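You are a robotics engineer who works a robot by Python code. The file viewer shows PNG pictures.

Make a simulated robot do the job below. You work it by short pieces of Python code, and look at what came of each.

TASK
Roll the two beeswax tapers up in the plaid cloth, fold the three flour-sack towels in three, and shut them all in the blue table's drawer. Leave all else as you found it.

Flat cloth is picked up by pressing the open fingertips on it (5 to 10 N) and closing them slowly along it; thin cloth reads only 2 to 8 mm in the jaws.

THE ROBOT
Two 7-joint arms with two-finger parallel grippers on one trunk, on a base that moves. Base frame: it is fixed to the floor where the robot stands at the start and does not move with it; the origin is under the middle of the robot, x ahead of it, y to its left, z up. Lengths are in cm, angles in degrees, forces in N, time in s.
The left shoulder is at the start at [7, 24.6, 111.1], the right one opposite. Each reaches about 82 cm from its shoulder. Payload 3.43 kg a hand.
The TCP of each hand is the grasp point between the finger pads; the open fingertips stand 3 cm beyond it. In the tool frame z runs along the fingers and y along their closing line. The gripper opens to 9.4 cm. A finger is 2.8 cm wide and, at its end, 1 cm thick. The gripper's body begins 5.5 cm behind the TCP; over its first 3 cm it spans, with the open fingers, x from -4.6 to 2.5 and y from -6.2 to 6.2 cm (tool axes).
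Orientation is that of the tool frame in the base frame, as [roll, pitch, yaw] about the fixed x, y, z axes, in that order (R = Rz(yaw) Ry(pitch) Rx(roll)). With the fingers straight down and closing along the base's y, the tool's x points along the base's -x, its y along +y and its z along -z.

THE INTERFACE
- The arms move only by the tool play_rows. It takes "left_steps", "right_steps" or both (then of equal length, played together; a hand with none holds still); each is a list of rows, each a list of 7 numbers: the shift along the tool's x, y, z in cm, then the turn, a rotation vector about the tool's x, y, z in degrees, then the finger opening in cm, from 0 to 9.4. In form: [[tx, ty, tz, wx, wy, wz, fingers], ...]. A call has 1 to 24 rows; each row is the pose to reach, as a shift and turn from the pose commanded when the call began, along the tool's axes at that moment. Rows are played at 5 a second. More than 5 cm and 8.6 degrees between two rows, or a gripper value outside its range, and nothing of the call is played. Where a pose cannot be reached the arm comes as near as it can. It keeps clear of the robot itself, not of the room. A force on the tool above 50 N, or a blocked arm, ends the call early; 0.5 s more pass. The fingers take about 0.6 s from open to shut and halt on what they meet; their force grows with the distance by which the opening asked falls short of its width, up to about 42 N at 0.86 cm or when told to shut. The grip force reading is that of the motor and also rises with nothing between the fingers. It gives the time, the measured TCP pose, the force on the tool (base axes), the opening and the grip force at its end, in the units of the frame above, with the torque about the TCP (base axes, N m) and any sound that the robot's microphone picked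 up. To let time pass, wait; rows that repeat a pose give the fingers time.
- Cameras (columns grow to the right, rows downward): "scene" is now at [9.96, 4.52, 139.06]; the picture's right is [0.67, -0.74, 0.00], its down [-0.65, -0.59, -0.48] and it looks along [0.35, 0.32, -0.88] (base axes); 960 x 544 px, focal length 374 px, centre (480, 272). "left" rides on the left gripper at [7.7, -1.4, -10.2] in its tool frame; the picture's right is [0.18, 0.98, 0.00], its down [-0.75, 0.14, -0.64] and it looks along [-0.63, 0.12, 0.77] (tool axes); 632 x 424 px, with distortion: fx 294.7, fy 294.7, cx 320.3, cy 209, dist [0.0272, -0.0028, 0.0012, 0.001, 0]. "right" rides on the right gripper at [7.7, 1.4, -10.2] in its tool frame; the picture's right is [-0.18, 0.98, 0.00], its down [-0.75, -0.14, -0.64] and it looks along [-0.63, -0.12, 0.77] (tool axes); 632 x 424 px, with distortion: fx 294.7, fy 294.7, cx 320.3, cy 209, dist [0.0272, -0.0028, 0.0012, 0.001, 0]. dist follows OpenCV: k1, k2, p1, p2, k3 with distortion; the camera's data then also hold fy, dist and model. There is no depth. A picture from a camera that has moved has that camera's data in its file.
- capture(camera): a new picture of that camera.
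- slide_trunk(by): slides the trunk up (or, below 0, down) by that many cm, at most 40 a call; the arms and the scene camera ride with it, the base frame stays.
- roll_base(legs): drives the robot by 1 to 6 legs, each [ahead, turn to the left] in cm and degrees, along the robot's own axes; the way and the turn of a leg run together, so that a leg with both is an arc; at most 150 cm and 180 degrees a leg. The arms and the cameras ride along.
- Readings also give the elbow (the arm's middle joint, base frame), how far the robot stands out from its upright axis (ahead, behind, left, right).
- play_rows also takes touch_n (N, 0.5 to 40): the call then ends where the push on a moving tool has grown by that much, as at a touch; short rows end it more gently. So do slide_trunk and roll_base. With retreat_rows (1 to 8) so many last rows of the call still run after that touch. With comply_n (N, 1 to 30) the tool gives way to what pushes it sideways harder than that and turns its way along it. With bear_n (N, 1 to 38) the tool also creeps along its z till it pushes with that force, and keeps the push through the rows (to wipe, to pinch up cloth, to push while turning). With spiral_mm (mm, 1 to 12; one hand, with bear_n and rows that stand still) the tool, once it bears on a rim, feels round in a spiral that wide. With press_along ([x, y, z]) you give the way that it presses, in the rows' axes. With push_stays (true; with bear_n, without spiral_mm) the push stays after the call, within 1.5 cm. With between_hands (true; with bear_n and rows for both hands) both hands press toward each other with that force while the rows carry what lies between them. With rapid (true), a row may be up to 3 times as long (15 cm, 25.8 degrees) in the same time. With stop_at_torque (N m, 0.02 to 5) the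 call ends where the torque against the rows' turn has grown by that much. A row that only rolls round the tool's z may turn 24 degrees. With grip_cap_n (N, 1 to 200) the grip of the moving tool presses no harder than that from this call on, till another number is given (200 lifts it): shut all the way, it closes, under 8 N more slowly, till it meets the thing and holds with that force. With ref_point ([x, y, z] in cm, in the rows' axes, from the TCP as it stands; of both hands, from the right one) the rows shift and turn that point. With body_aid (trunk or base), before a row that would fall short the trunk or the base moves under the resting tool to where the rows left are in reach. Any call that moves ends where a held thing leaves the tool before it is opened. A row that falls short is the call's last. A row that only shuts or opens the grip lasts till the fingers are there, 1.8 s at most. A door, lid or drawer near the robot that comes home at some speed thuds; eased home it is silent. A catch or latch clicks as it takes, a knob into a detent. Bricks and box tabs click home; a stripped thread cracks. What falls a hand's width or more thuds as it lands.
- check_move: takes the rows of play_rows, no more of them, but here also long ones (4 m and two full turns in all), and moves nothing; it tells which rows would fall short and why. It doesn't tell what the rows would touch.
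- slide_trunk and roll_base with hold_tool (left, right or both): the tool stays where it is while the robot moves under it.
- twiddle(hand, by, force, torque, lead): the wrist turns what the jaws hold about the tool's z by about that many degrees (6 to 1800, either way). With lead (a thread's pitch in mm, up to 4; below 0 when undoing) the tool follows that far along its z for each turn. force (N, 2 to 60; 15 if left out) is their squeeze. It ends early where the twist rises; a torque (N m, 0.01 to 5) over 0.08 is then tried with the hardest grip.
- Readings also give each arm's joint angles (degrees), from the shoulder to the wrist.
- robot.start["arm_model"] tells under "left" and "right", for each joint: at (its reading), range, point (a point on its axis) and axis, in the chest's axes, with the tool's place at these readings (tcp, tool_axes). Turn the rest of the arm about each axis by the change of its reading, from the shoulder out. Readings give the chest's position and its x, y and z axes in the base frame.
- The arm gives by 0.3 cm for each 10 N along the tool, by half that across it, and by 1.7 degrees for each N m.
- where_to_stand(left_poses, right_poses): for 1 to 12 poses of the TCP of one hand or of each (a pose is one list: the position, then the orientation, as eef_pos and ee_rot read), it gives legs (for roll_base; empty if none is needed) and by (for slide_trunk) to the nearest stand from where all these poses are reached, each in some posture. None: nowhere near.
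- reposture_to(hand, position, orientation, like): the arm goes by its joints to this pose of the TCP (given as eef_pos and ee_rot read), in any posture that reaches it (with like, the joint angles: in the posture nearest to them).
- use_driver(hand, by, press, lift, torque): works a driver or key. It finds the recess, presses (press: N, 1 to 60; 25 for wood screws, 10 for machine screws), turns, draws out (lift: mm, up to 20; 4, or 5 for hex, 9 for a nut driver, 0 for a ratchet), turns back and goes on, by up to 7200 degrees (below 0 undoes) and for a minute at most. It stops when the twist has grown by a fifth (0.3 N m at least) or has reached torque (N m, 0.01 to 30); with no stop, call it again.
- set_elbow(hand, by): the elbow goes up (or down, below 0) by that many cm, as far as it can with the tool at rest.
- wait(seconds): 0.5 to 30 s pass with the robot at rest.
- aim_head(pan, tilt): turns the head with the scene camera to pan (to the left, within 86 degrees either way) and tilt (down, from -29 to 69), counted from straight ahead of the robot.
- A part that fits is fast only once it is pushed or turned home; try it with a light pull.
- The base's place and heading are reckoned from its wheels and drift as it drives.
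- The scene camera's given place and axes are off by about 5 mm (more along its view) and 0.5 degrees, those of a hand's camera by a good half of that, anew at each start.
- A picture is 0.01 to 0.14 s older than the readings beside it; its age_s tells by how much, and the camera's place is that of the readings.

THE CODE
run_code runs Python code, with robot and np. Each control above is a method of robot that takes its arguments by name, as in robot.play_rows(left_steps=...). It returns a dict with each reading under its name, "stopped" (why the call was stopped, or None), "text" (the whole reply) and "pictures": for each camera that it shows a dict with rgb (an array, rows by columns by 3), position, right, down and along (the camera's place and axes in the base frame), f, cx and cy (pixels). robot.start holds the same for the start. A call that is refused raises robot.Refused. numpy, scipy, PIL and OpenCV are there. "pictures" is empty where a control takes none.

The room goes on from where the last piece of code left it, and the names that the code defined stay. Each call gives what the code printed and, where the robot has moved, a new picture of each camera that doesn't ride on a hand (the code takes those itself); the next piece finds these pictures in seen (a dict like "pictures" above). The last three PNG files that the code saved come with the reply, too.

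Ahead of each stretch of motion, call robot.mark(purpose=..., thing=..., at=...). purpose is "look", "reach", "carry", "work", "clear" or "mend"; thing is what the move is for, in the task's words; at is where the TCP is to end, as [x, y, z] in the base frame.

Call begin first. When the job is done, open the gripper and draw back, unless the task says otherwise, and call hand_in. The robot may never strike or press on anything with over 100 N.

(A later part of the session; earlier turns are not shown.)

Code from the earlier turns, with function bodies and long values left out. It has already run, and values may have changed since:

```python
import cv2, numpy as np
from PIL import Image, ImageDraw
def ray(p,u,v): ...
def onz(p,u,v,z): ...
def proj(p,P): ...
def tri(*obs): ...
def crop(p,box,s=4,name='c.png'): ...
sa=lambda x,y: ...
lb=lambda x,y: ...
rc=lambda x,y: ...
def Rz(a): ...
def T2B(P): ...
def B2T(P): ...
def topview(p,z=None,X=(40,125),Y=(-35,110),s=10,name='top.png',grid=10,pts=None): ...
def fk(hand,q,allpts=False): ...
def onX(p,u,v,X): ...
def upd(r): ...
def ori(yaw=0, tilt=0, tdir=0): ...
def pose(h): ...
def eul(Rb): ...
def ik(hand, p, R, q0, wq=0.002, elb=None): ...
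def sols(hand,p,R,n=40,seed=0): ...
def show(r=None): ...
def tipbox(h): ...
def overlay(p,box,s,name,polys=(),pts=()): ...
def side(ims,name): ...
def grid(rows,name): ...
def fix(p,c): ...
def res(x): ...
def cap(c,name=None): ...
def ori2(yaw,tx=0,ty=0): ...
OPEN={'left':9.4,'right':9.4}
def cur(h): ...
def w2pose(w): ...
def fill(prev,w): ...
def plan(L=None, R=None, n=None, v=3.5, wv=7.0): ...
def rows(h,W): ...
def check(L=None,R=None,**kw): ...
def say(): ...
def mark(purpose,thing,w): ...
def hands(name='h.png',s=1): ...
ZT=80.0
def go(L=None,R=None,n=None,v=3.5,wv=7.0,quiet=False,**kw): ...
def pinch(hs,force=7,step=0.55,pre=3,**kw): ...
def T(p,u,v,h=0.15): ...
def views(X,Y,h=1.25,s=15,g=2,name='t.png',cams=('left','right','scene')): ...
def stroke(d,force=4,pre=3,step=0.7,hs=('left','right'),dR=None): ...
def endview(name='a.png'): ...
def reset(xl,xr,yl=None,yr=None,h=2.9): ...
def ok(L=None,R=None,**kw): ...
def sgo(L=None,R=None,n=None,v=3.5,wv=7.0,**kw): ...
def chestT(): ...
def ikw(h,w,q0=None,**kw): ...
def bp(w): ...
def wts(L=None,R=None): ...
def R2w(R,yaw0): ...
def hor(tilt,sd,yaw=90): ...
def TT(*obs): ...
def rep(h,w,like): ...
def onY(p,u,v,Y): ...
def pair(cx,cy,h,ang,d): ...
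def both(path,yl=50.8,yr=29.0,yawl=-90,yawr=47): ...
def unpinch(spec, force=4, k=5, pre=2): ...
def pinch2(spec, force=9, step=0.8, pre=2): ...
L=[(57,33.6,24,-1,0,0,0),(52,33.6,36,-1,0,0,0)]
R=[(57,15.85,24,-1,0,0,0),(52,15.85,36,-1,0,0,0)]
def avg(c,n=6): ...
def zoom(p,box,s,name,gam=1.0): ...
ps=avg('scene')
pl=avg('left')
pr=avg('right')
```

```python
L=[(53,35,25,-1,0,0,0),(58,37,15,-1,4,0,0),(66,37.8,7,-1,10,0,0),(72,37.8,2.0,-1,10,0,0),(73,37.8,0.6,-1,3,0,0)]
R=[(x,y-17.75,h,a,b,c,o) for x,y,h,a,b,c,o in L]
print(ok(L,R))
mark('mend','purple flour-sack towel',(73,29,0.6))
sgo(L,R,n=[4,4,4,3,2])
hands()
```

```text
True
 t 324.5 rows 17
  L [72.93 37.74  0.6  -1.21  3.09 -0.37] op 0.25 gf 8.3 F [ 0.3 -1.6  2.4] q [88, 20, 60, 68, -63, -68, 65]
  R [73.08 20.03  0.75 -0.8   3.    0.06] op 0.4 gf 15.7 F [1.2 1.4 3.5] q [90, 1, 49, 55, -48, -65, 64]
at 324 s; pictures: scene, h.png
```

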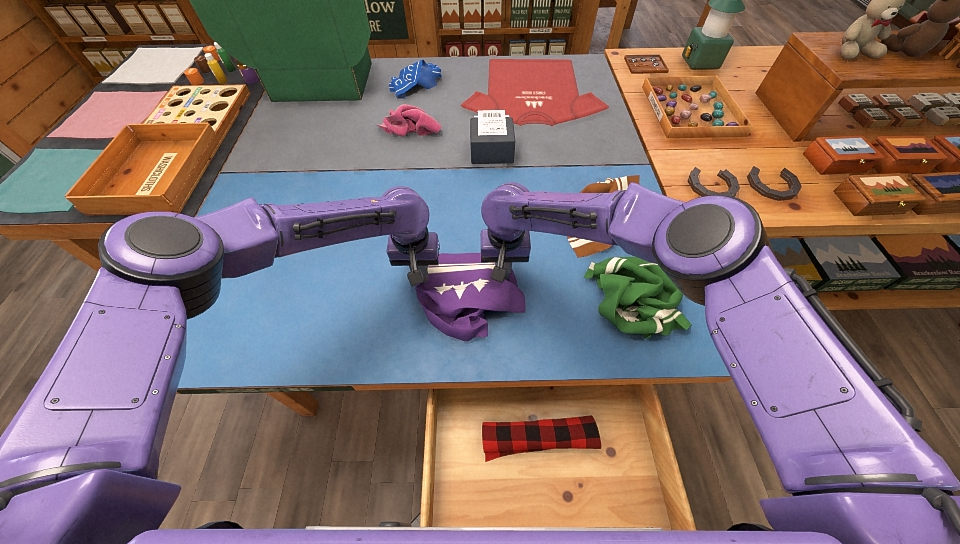

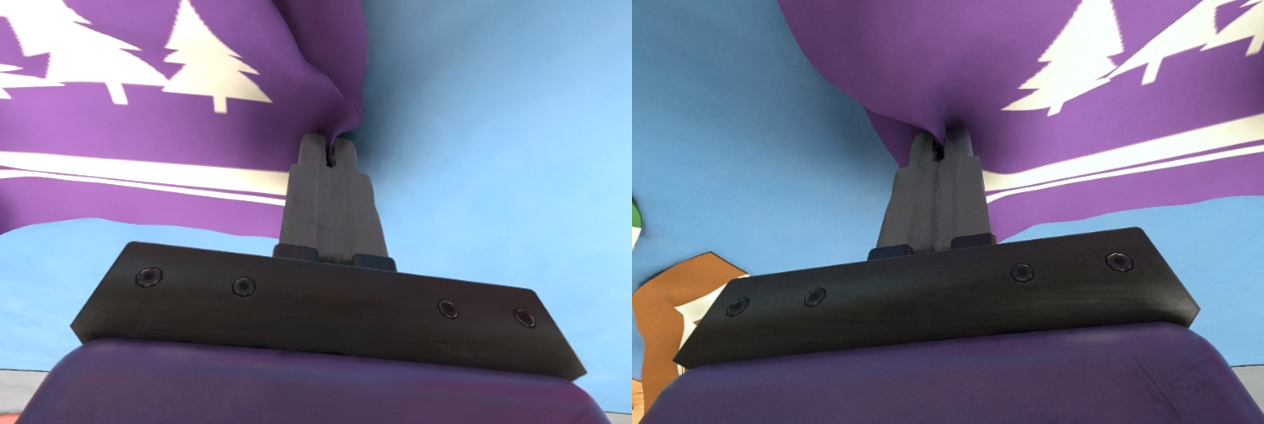

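```python
mark('mend','purple flour-sack towel',(73,29,0.3))
unpinch({'left':(0,2.4,5.0),'right':(0,-2.4,5.0)},force=4)
sgo([(73,41,7,-1,3,0,4.2)],[(73,16.5,7,-1,3,0,4.2)],n=[4])
views((52,90),(5,52),h=0.2,s=12,g=5)
hands()
```

```text
unpinch None  t 326.5
  L [73.02 40.09  0.43 -1.01  2.99 -0.45] op 5.05 gf 0.5 F [-0.3 -2.3  2.4] q [88, 23, 58, 69, -63, -67, 63]
  R [73.04 17.63  0.46 -0.7   3.2  -0.14] op 4.99 gf 0.7 F [-1.   1.7  2. ] q [92, 5, 48, 58, -49, -63, 63]
 t 327.9 rows 4
  L [73.04 41.03  6.85 -1.    3.    0.05] op 4.37 gf 0.0 F [ 0.  -0.4 -0.2] q [96, 28, 59, 76, -59, -74, 66]
  R [73.07 16.46  6.93 -1.3   2.8  -0.16] op 4.09 gf 0.0 F [0.1 0.4 0.2] q [101, 9, 48, 67, -44, -67, 65]
at 328 s; pictures: scene, t.png, h.png
```

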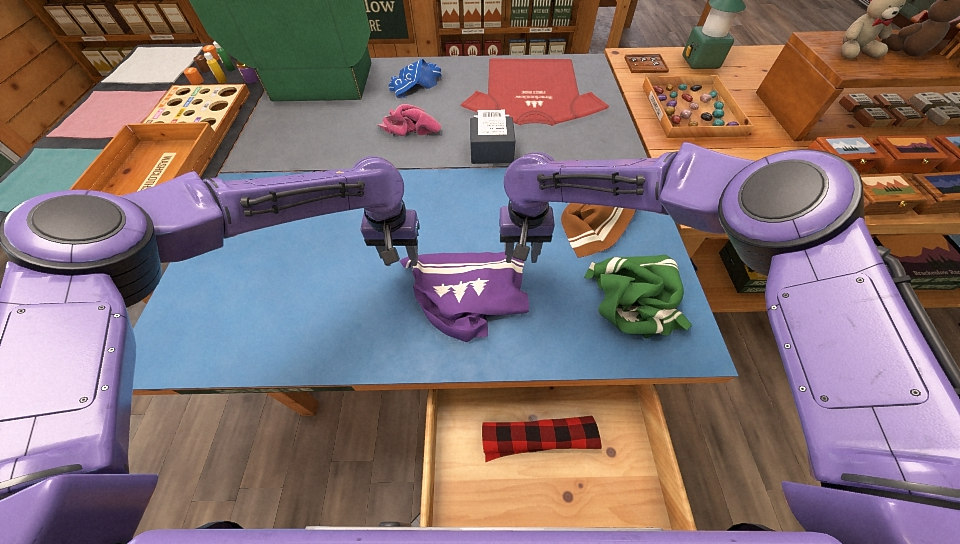

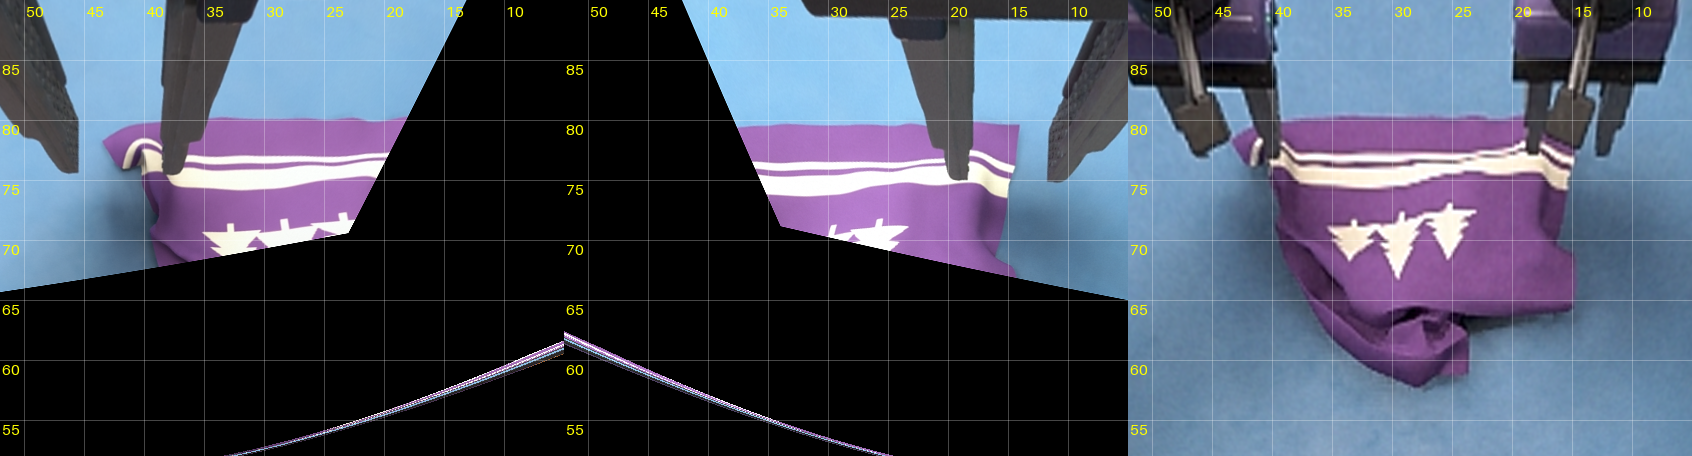

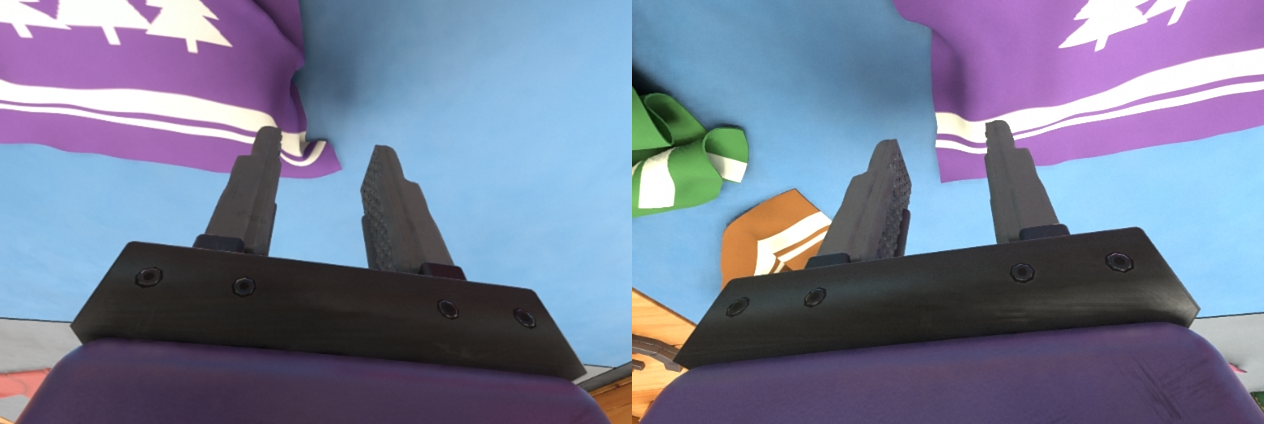

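```python
L=[(77.5,40.0,2.5,3,3,0,4.2),(77.8,40.0,0.45,3,3,0,4.2)]
R=[(77.6,17.4,2.5,-1,3,0,4.2),(78.0,17.4,0.45,-1,3,0,4.2)]
print(ok(L,R))
mark('reach','purple flour-sack towel',(78,28.7,0.4))
sgo(L,R,n=[3,2])
pinch(['left','right'],force=9,step=0.75,pre=2)
hands()
```

```text
True
 t 329.6 rows 5
  L [77.76 40.07  0.45  2.8   2.9   0.14] op 4.06 gf 0.2 F [-0.1 -0.4  0.2] q [84, 14, 60, 49, -55, -71, 57]
  R [77.93 17.45  0.46 -0.69  3.    0.36] op 4.09 gf 0.1 F [ 0.5 -0.5  0.9] q [83, -4, 50, 31, -39, -72, 50]
pinch None  {} t 337.6
  L [77.71 39.72  0.25  2.79  3.01 -0.05] op 0.71 gf 4.8 F [-1.  -4.2  9.3] q [84, 13, 60, 48, -54, -71, 56]
  R [77.92 17.7   0.21 -0.98  3.11  0.85] op 0.9 gf 10.0 F [-0.6  3.9  7.9] q [81, -6, 50, 27, -38, -73, 49]
at 338 s; pictures: scene, h.png
```

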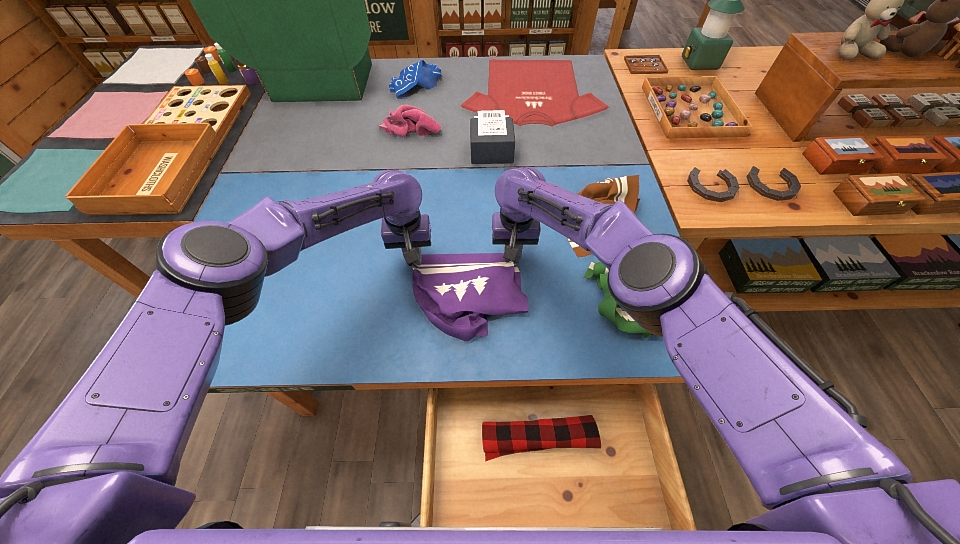

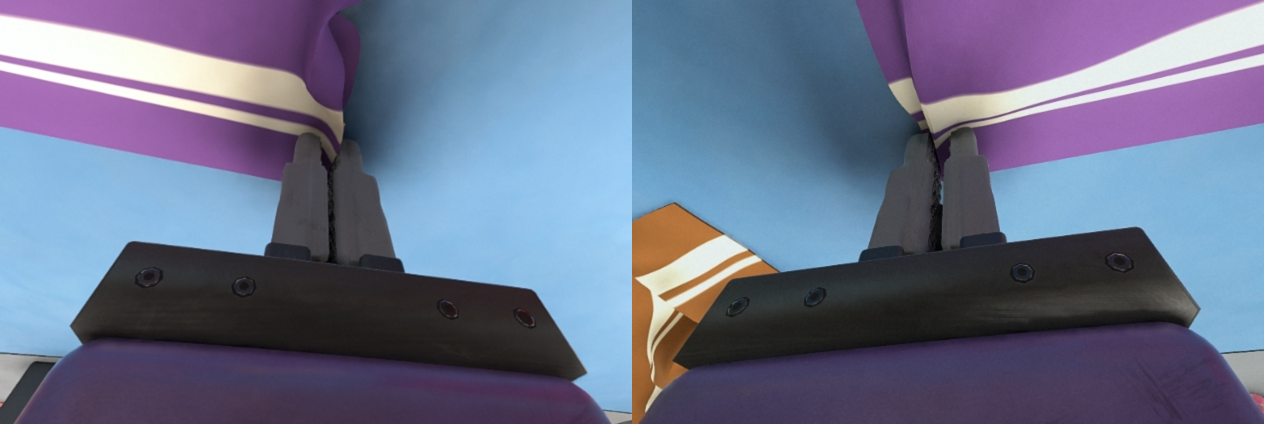

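```python
say(); print(OPEN)
```

```text
  L [77.71 39.72  0.25  2.79  3.01 -0.05] op 0.71 gf 4.8 F [-1.  -4.2  9.3] q [84, 13, 60, 48, -54, -71, 56]
  R [77.92 17.7   0.21 -0.98  3.11  0.85] op 0.9 gf 10.0 F [-0.6  3.9  7.9] q [81, -6, 50, 27, -38, -73, 49]
{'left': 0.0, 'right': 0.0}
at 338 s; pictures: none, as the robot has not moved
```

```python
mark('carry','purple flour-sack towel',(52,27,43))
go([(77.6,39.1,0.45,None,None,None,0),(77.6,39.1,0.5,None,None,None,0)],[(77.8,18.3,0.45,None,None,None,0),(77.8,18.3,0.5,None,None,None,0)],n=[2,2])
```

```text
t 338.5 rows 4
  L [77.67 39.4   0.27  2.8   3.1   0.15] op 0.25 gf 38.0 F [1.  0.6 7.5] q [84, 13, 59, 48, -54, -71, 57]
  R [77.84 17.98  0.23 -1.09  3.31  0.24] op 0.84 gf 8.3 F [ 0.6 -0.1  5.7] q [82, -6, 49, 28, -38, -73, 50]
at 339 s; pictures: scene
```

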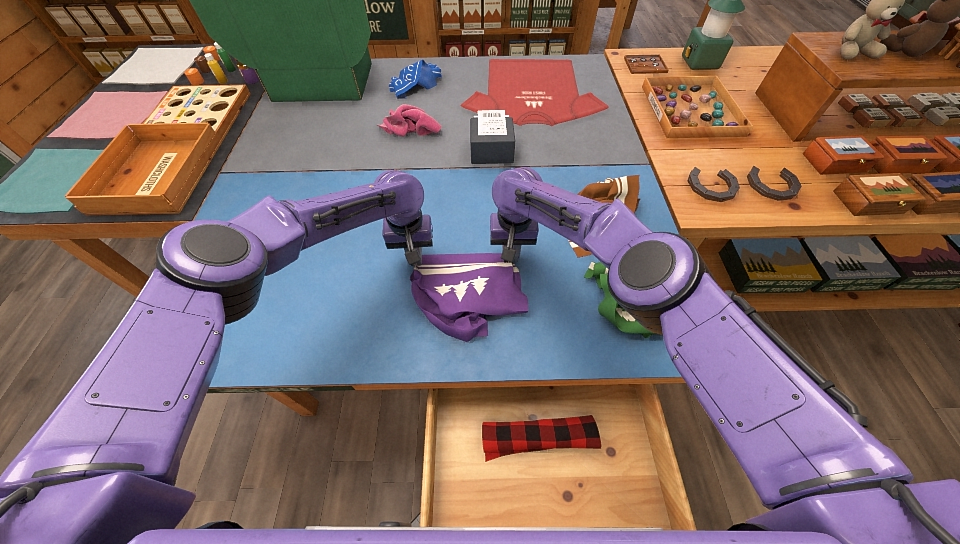

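```python
r=upd(robot.play_rows(right_steps=[[0,0,0,0,0,0,0]],grip_cap_n=200)); print(r['text']); say()
```

```text
time: 338.8
left_eef_pos: [59.03, 63.84, 83.27]
left_ee_rot: [180.0, 3.1, -156.9]
left_ft_force: [0.6, 0.8, 7.2]
left_mean force: [0.36, 0.74, 7.05]
left_wrist_torque: [0.08, 0.14, -0.01]
left_opening: 0.25
left_gripper_force: 38.4
left_joint angles: [84.3, 13.3, 59.2, 48.4, -54.2, -70.8, 56.7]
left_elbow: [28.2, 67.6, 116.7]
right_eef_pos: [66.61, 43.81, 83.22]
right_ee_rot: [179.7, 3.3, -160.7]
right_ft_force: [0.3, -0.3, 5.8]
right_mean force: [0.47, 0.14, 5.75]
right_wrist_torque: [-0.08, -0.08, -0.01]
right_opening: 0.84
right_gripper_force: 8.2
right_joint angles: [81.6, -5.9, 49.3, 28.3, -38.5, -72.7, 50.4]
right_elbow: [43.5, 21.8, 115.0]
right joints allow a turn about the tool's z of: [130.0, -220.0]
trunk travel left (down, up): [-79.1, 4.9]
robot x, y, heading: [3.83, 28.7, 18.8]
stands out: [69.0, 27.0, 37.0, 31.0]
chest position: [3.91, 28.71, 121.03]
chest axes: [[0.9453, 0.3263, 0.0014], [-0.3263, 0.9453, 0.0001], [-0.0013, -0.0005, 1.0]]
head pan, tilt: [0.1, 55.0]
  L [77.67 39.4   0.27  2.8   3.1   0.15] op 0.25 gf 38.4 F [0.8 0.5 7.2] q [84, 13, 59, 48, -54, -71, 57]
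  R [77.84 17.99  0.23 -0.99  3.3   0.24] op 0.84 gf 8.2 F [ 0.2 -0.4  5.8] q [82, -6, 49, 28, -38, -73, 50]
at 339 s; pictures: scene
```

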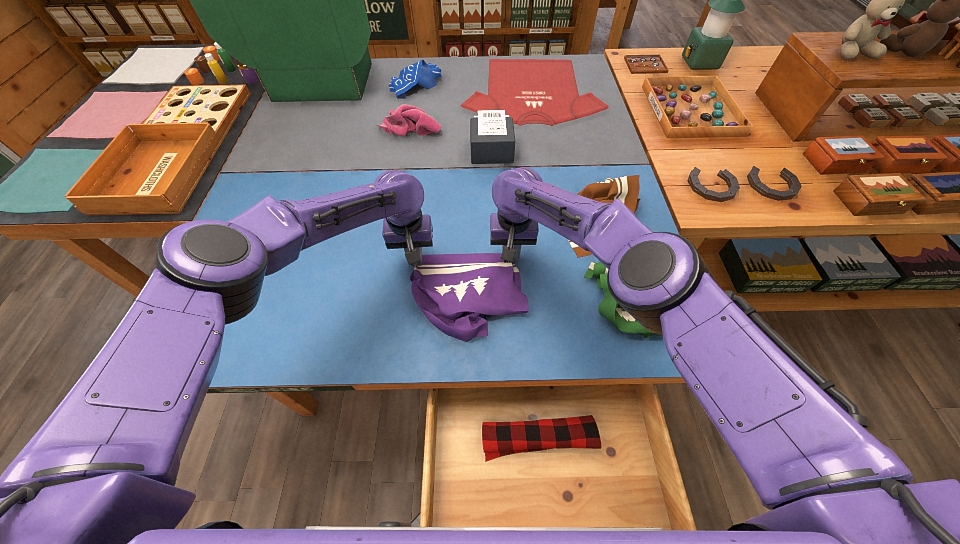

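```python
r=upd(robot.play_rows(right_steps=[[0,0,0,0,0,0,1.2],[0,0,0,0,0,0,0],[0,0,0,0,0,0,0]])); say()
hands()
```

```text
L [77.66 39.29  0.27  2.69  3.11 -0.05] op 0.25 gf 38.3 F [ 0.3 -1.7  7.7] q [84, 13, 59, 48, -54, -71, 57]
  R [77.99 18.15  0.48 -0.88  3.21  0.65] op 0.22 gf 41.9 F [0.4 3.5 3.7] q [82, -6, 50, 28, -38, -73, 50]
at 341 s; pictures: scene, h.png
```

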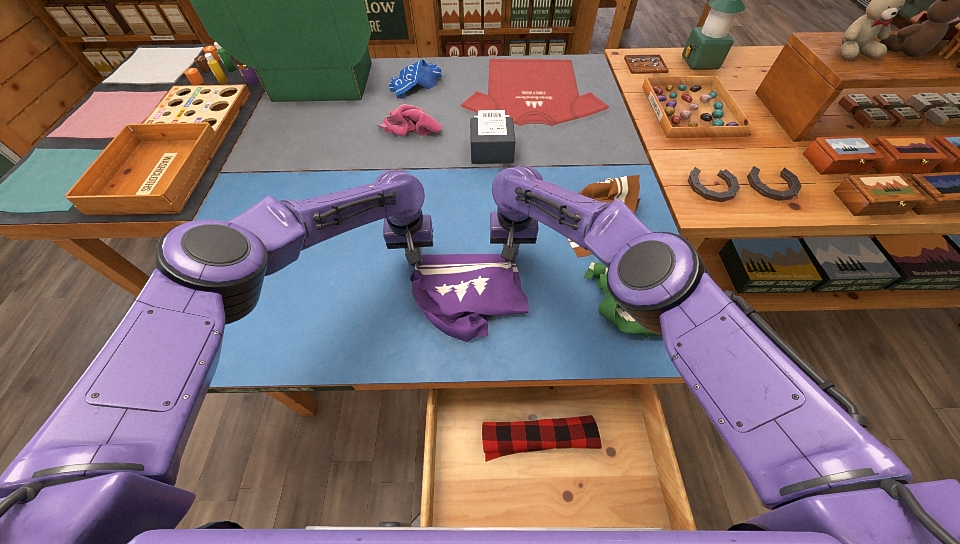

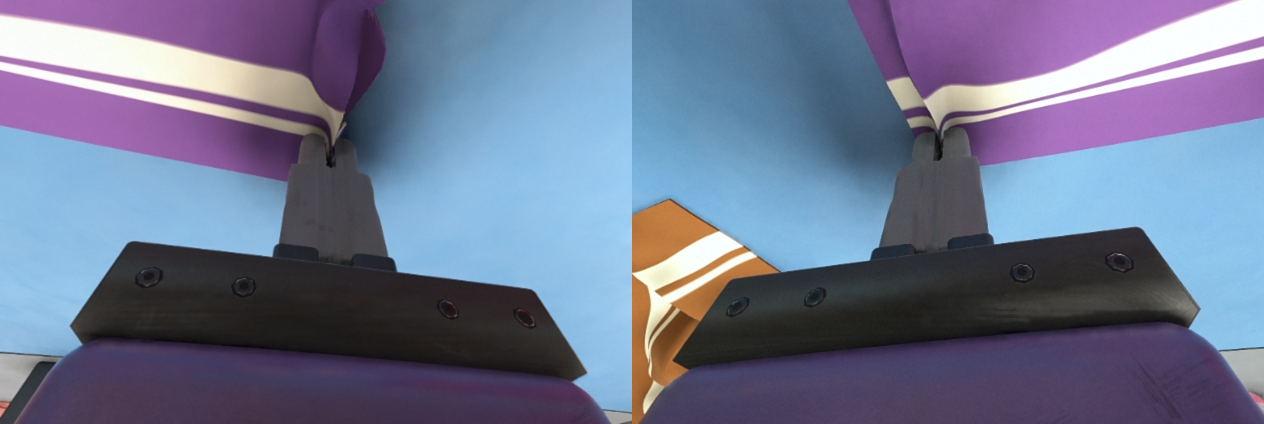

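```python
def two(path,yc,d,yawl=0,yawr=0,o=0):
    return [(x,yc+d/2,h,yawl,t,0,o) for x,h,t in path],[(x,yc-d/2,h,yawr,t,0,o) for x,h,t in path]
L1,R1=two([(73,10,5)],28.3,20.8,1,-1)
L2,R2=two([(62,27,8),(53,42,10)],26,21.0,0,0)
print(ok(L1+L2,R1+R2))
mark('carry','purple flour-sack towel',(53,26,42))
sgo(L1+L2,R1+R2,n=[5,6,6])
hands()
```

```text
True
 t 345.3 rows 17
  L [53.13 36.29 41.66  0.51  9.9   0.19] op 0.25 gf 37.5 F [ 0.1 -0.4 -0.4] q [152, 40, 65, 116, -19, -103, 100]
  R [52.99 15.74 41.52  0.08  9.5  -0.28] op 0.22 gf 42.5 F [0.3 0.3 0.8] q [156, 32, 61, 113, -16, -96, 92]
at 345 s; pictures: scene, h.png
```

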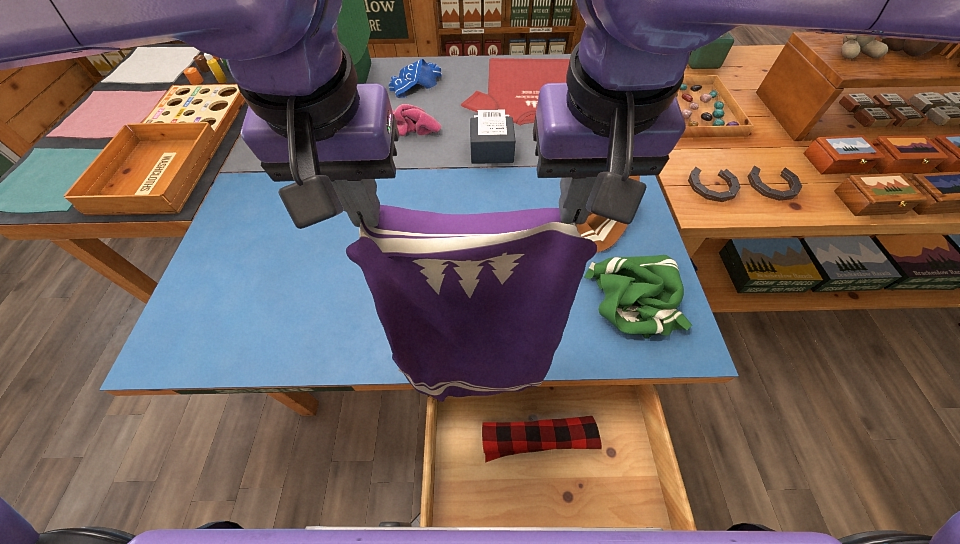

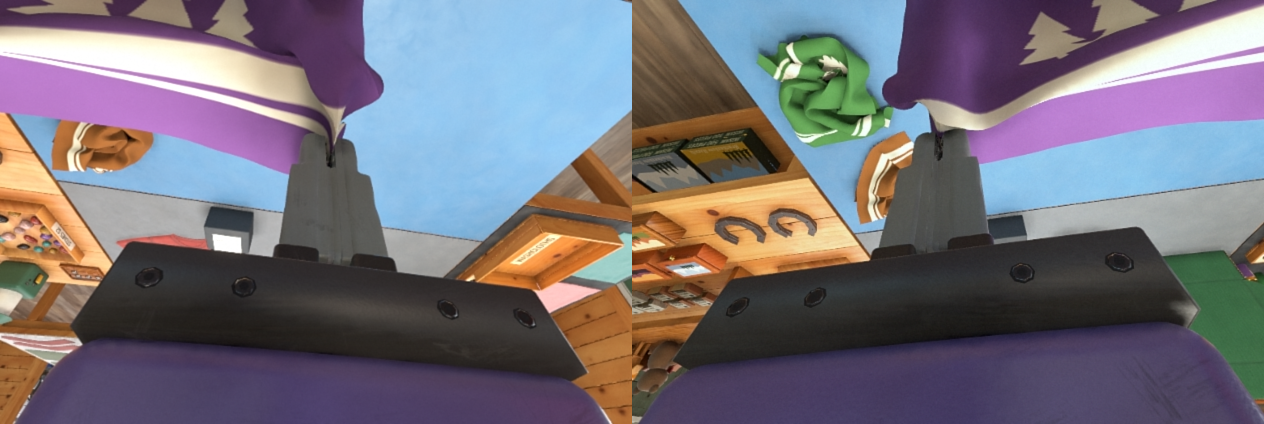

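```python
L,R=two([(51,36,7),(58,32,8),(67,26,12),(77,15,17),(83.5,3.5,18),(85,0.8,18)],26,20.7,0,0)
print(ok(L,R))
mark('carry','purple flour-sack towel',(85,26,0.8))
sgo(L,R,n=[3,4,4,5,5,2])
hands()
```

```text
True
 t 354.7 rows 23
  L [84.96 36.42  0.83 -0.15 18.    0.24] op 0.25 gf 38.1 F [-0.4 -0.3  1.7] q [80, 4, 61, 33, -65, -59, 50]
  R [84.98 15.49  1.11  0.15 18.2  -0.24] op 0.22 gf 42.0 F [0.4 0.6 0.4] q [75, -10, 59, 10, -55, -62, 39]
at 355 s; pictures: scene, h.png
```

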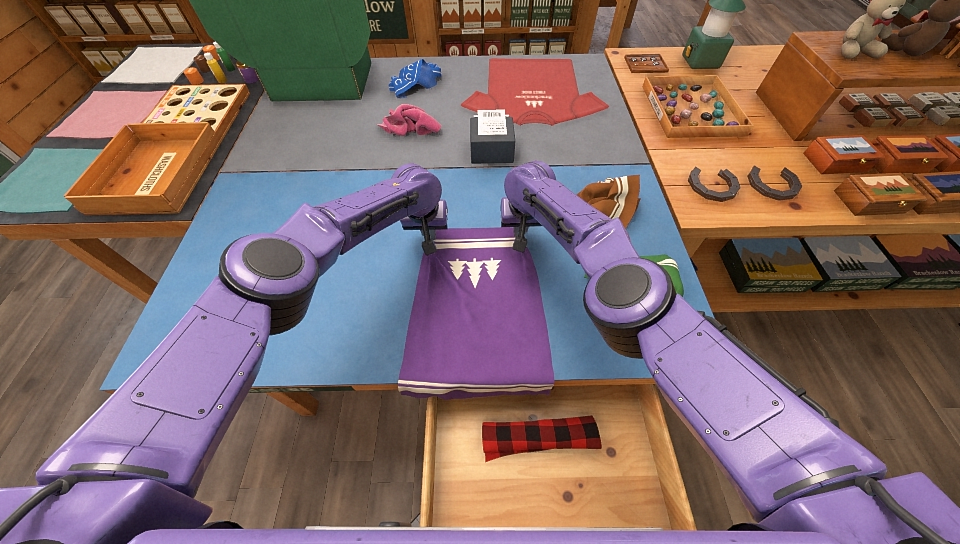

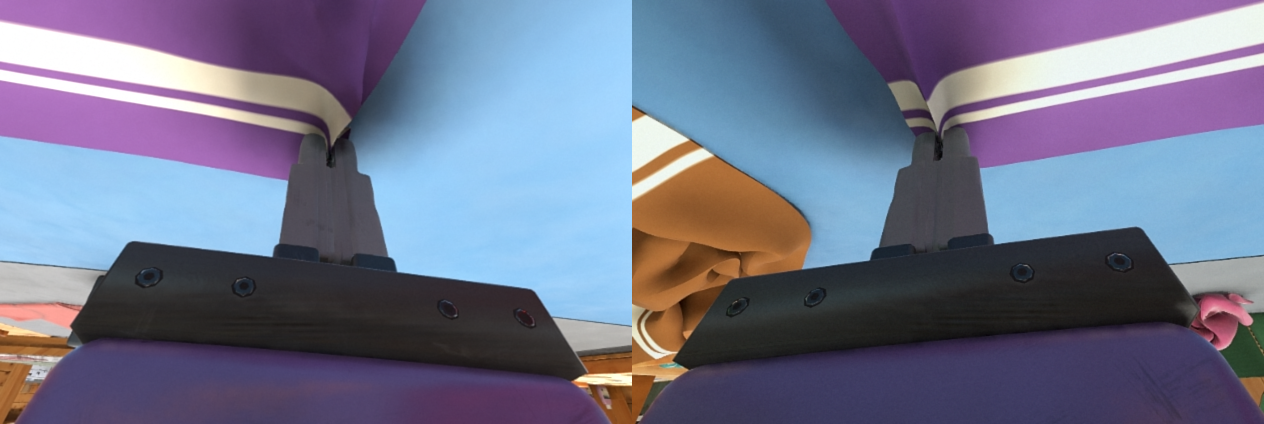

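```python
mark('clear','purple flour-sack towel',(74,26,8))
unpinch({'left':(0,2.0,4.3),'right':(0,-2.0,4.3)},force=4)
L=[(82.5,38.8,5,-8,15,0,4.3),(73,39.5,8,-90,0,0,4.3)]
R=[(82.5,13.2,5,8,15,0,4.3),(73,12.5,8,90,0,0,4.3)]
print(ok(L,R))
mark('reach','purple flour-sack towel',(73,26,8))
sgo(L,R,n=[3,11])
views((44,92),(3,50),h=0.15,s=11,g=5)
```

```text
unpinch None  t 355.7
  L [84.95 36.41  0.76 -0.17 18.    0.14] op 0.25 gf 38.4 F [ 0.1 -0.8  1.3] q [80, 4, 61, 32, -65, -59, 50]
  R [84.92 15.44  0.95  0.17 18.1  -0.14] op 0.22 gf 42.1 F [0.4 0.6 0.6] q [74, -10, 59, 10, -55, -62, 39]
True
 t 359.9 rows 18
  L [ 73.06  39.51   7.94 -90.1   -0.1    0.  ] op 4.25 gf 0.0 F [ 0.8 -0.3  0.5] q [91, 27, 68, 72, -58, -84, -21]
  R [73.07 12.58  7.96 89.9   0.3   0.1 ] op 4.34 gf 0.2 F [0.8 0.4 0.8] q [93, 20, 65, 68, -54, -81, -23]
at 360 s; pictures: scene, t.png
```

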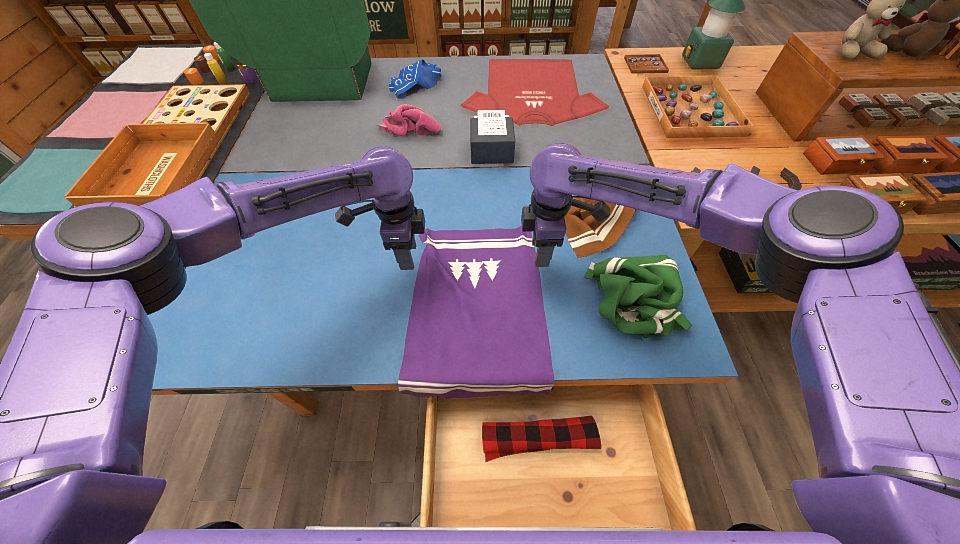

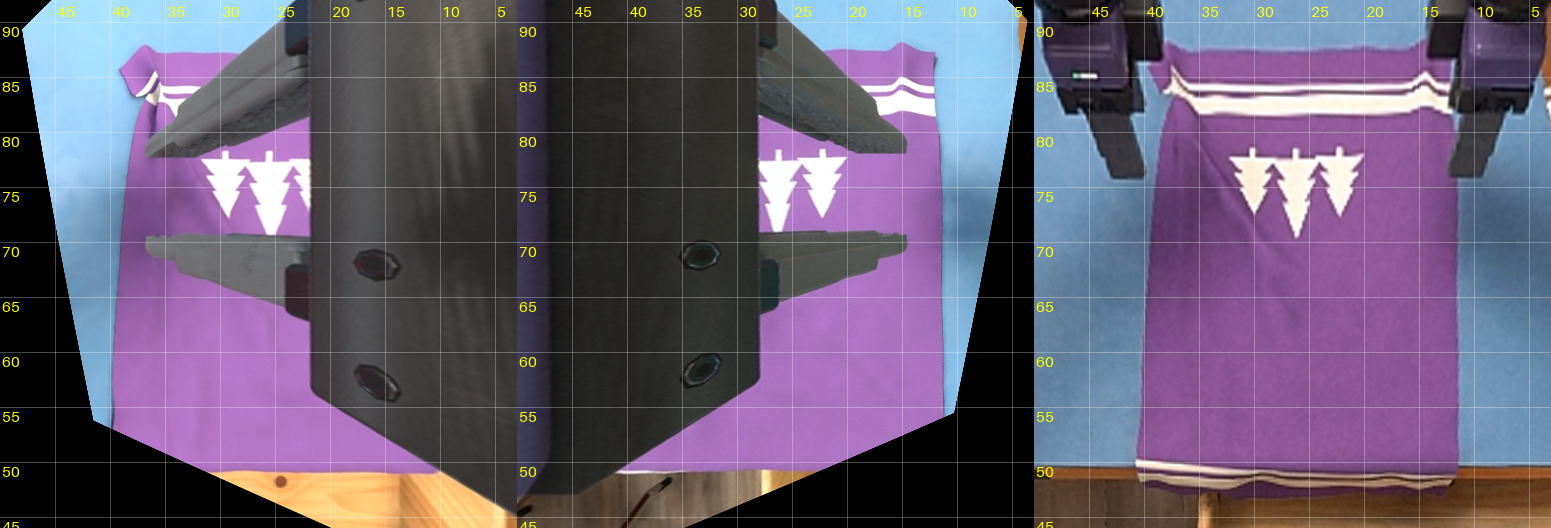

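```python
L=[(73.6,37.5,2.5,-90,0,0,4.3),(73.6,37.4,0.4,-90,0,0,4.3)]
R=[(73.6,13.4,2.5,90,0,0,4.3),(73.6,13.5,0.4,90,0,0,4.3)]
mark('reach','purple flour-sack towel',(73.6,25.4,0.4))
sgo(L,R,n=[3,2])
pinch(['left','right'],force=9,step=0.75,pre=2)
hands()
```

```text
t 361.3 rows 5
  L [ 73.63  37.38   0.37 -90.    -0.1    0.1 ] op 4.25 gf 0.0 F [-0.2 -0.7  0.3] q [82, 19, 69, 60, -63, -78, -25]
  R [73.65 13.48  0.37 89.9  -0.2   0.1 ] op 4.34 gf 0.0 F [0.  0.3 0.3] q [84, 13, 64, 56, -58, -76, -29]
pinch None  {} t 364.9
  L [ 73.61  37.37   0.21 -89.8    0.6    0.4 ] op 0.25 gf 36.4 F [ 0.8 -0.6  8.7] q [82, 18, 68, 60, -63, -77, -25]
  R [73.58 13.52  0.15 89.7   0.3  -0.1 ] op 0.19 gf 29.2 F [0.5 0.1 9. ] q [84, 13, 63, 55, -58, -75, -29]
at 365 s; pictures: scene, h.png
```

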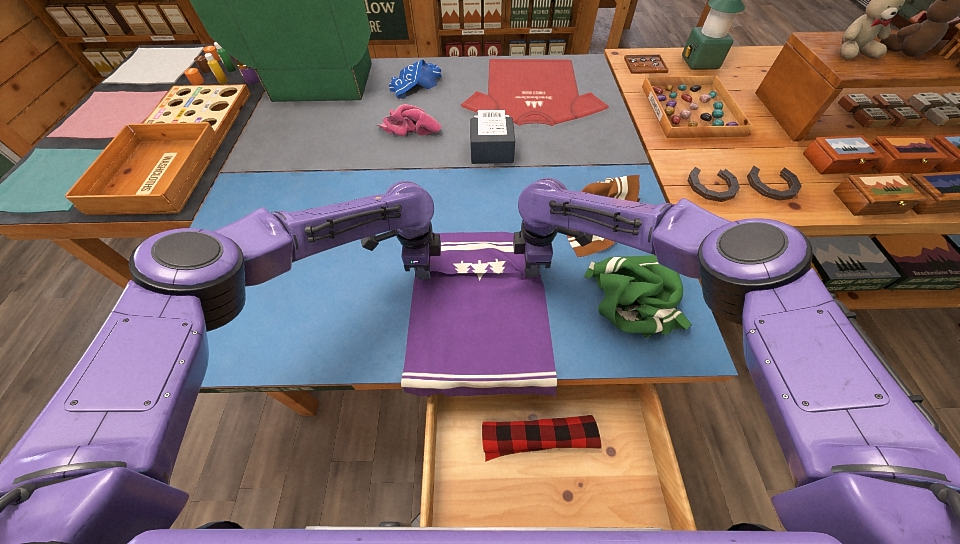

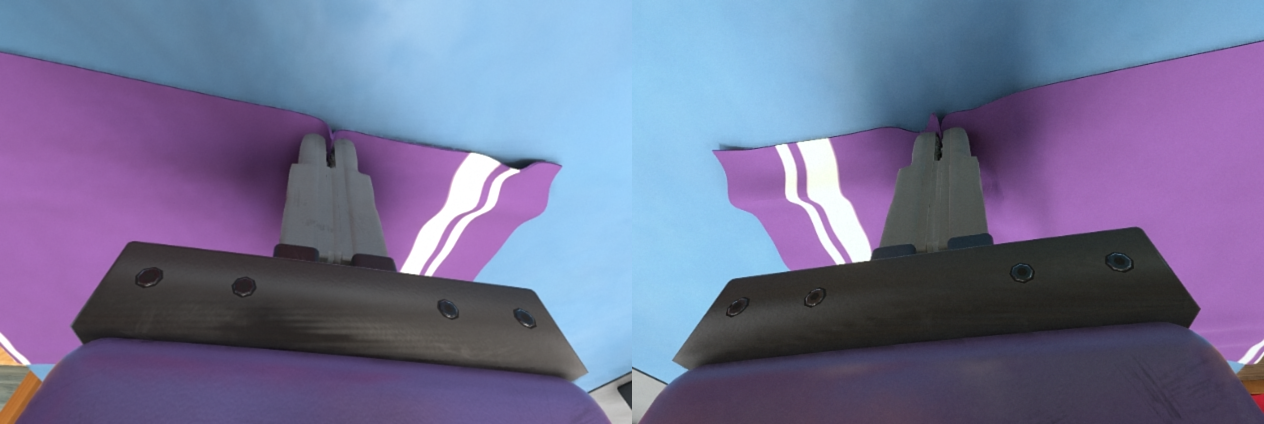

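```python
ps=avg('scene',4)
topview(ps,z=ZT-14.8,X=(18,56),Y=(-16,42),s=16,grid=5,name='a.png')
def drape(xn,yc,d,z0,dx=0):
    path=[(xn+19,z0+28,0),(xn+15,z0+25.5,0),(xn+7,z0+19,0),(xn,z0+12.5,0),(xn+4,z0+9,5),(xn+9,z0+4.5,14),(xn+12.3,z0+1.2,20)]
    return two([(x+dx,h,t) for x,h,t in path],yc,d,-90,90)
for dx in (10,14,18,22):
    for yc in (15,19):
        L,R=drape(22.3,yc,24,-14.8,dx)
        L=[(62,37.4,29,-90,0,0,0)]+L; R=[(62,13.4,29,90,0,0,0)]+R
        print(dx,yc,ok(L,R))
```

```text
CHECK: right hand would fall short: row 18, 19, 20 (row 18: joint 4 at its end (1 is at the shoulder); short by 2.4 cm and 0.0 degrees; another posture of the arm reaches the last pose; with body_aid the robot looks for a place from which the rows are in reach)
10 15 False
CHECK: right hand would fall short: row 19, 20 (row 19: joint 4 at its end (1 is at the shoulder); short by 3.7 cm and 0.0 degrees; another posture of the arm reaches the last pose; with body_aid the robot looks for a place from which the rows are in reach)
10 19 False
14 15 True
14 19 True
18 15 True
18 19 True
22 15 True
22 19 True
at 365 s; pictures: scene, a.png
```

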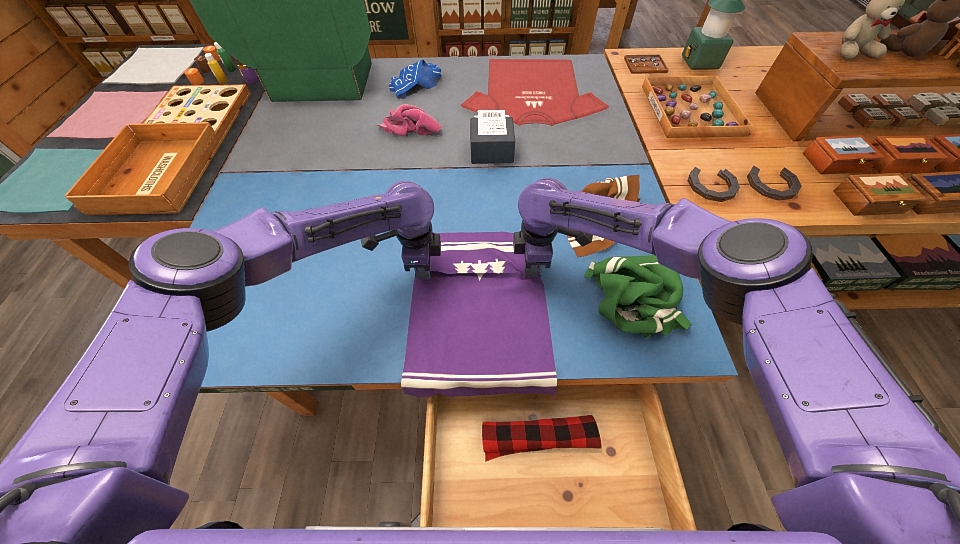

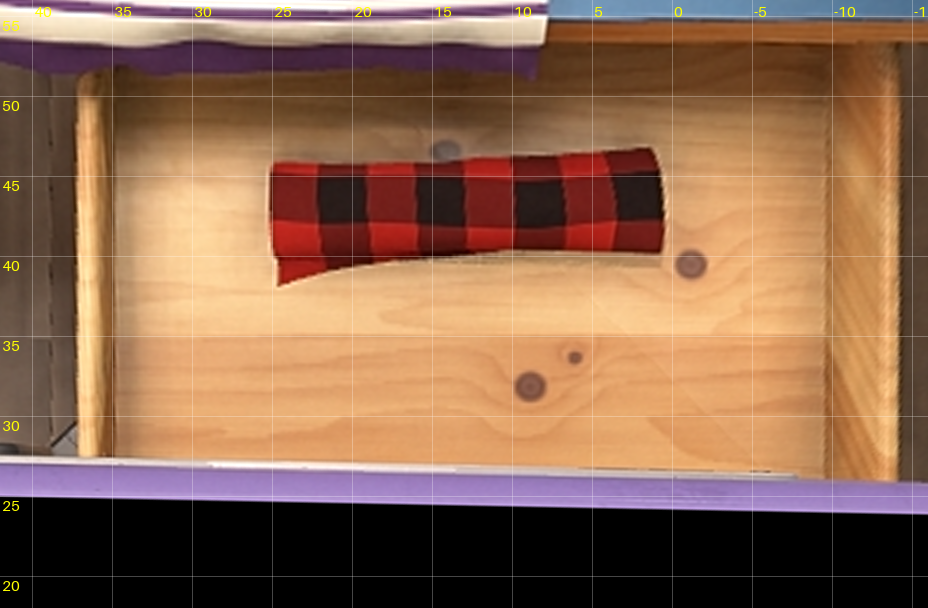

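```python
L1,R1=two([(71.5,9,0)],25.3,23.9,-90,90)
L2,R2=two([(66,21,0),(60,29.5,0)],23.5,24.0,-90,90)
mark('carry','purple flour-sack towel',(42,23.5,29.5))
sgo(L1+L2,R1+R2,n=[5,5,4])
r=upd(robot.roll_base(legs=[[-18,0]])); print(r['stopped'], r['robot x, y, heading'] if 'robot x, y, heading' in r else [l for l in r['text'].split('\n') if 'heading' in l]); say()
hands()
```

```text
t 368.8 rows 14
  L [ 60.23  35.82  29.12 -90.2   -0.6   -0.1 ] op 0.25 gf 36.1 F [-0.7 -0.9 -0.5] q [121, 37, 71, 105, -34, -102, 6]
  R [60.19 11.42 29.13 90.3  -0.5  -0.  ] op 0.19 gf 29.0 F [0.7 0.9 0.6] q [125, 38, 66, 105, -33, -100, -2]
None [-13.28, 22.62, 18.8]
  L [ 41.73  36.21  29.14 -90.1   -0.5   -0.2 ] op 0.25 gf 36.7 F [-0.  -0.6 -0.9] q [121, 37, 71, 105, -34, -102, 6]
  R [41.79 11.82 29.18 90.4  -0.3   0.1 ] op 0.19 gf 29.6 F [-0.4 -0.1  0.1] q [125, 38, 66, 105, -33, -100, -2]
at 371 s; pictures: scene, h.png
```

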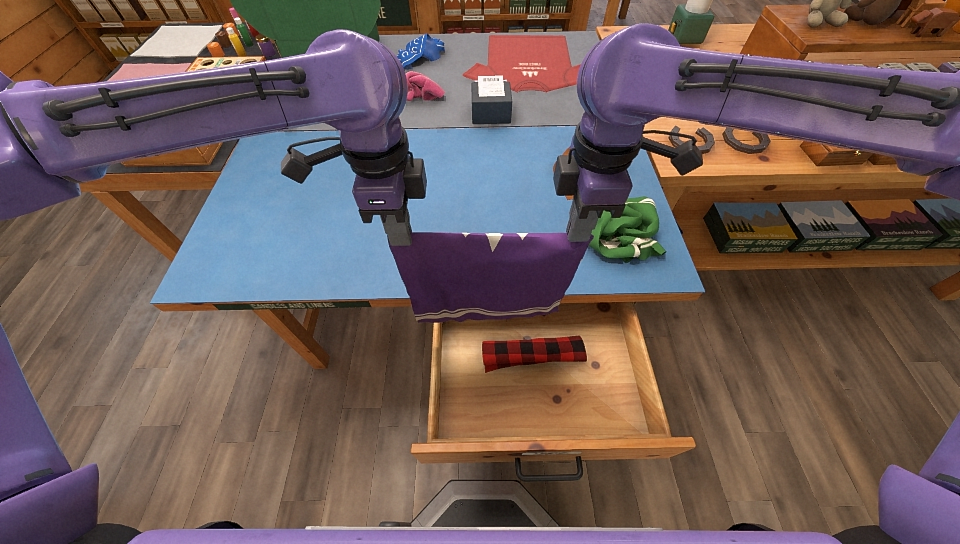

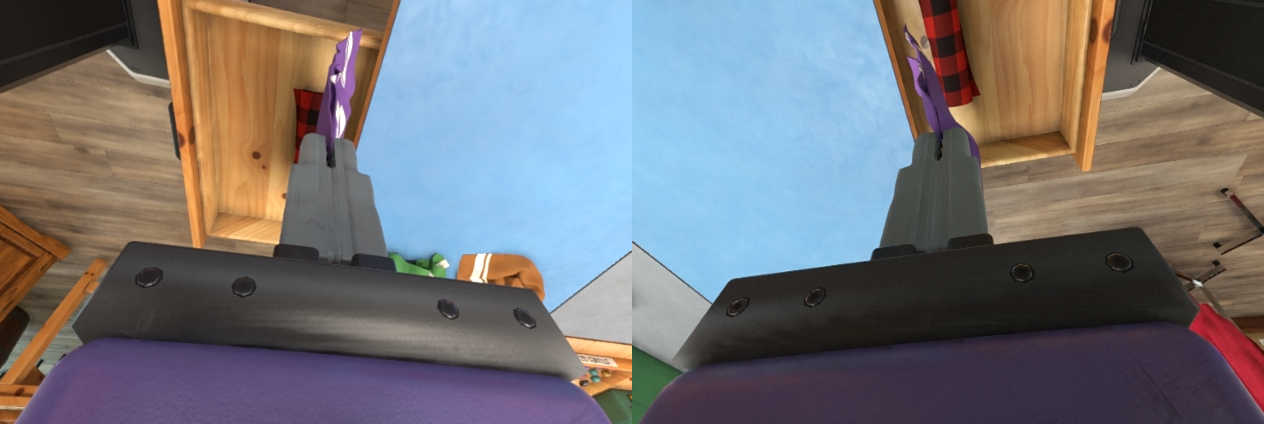

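```python
ps=avg('scene',3); pl=avg('left',3); pr=avg('right',3)
topview(ps,z=ZT-14.8,X=(12,56),Y=(-16,42),s=14,grid=5,name='a.png')
zoom(pl,(260,10,400,170),5,'b1.png',0.7); zoom(pr,(240,10,380,170),5,'b2.png',0.7)
side([Image.open('b1.png'),Image.open('b2.png')],'b.png')
print('table edge',T(ps,200,302.5,0),T(ps,690,293,0))
print('floor/front wall from left cam',T(pl,212,100,-14.8),T(pl,215,210,-14.8))
print('floor/front wall from right cam',T(pr,1062-632,130,-14.8),T(pr,1075-632,20,-14.8))
print('panel top inner',T(ps,420,443,-5.5),T(ps,690,437,-5.5))
```

```text
table edge [49.67 85.53  0.  ] [ 49.86 -20.14   0.  ]
floor/front wall from left cam [ 23.07  19.24 -14.8 ] [ 22.29  -9.35 -14.8 ]
floor/front wall from right cam [ 22.57  34.85 -14.8 ] [ 21.76  15.53 -14.8 ]
panel top inner [21.87 37.03 -5.5 ] [ 21.96 -13.15  -5.5 ]
at 375 s; pictures: b1.png, b2.png, b.png
```

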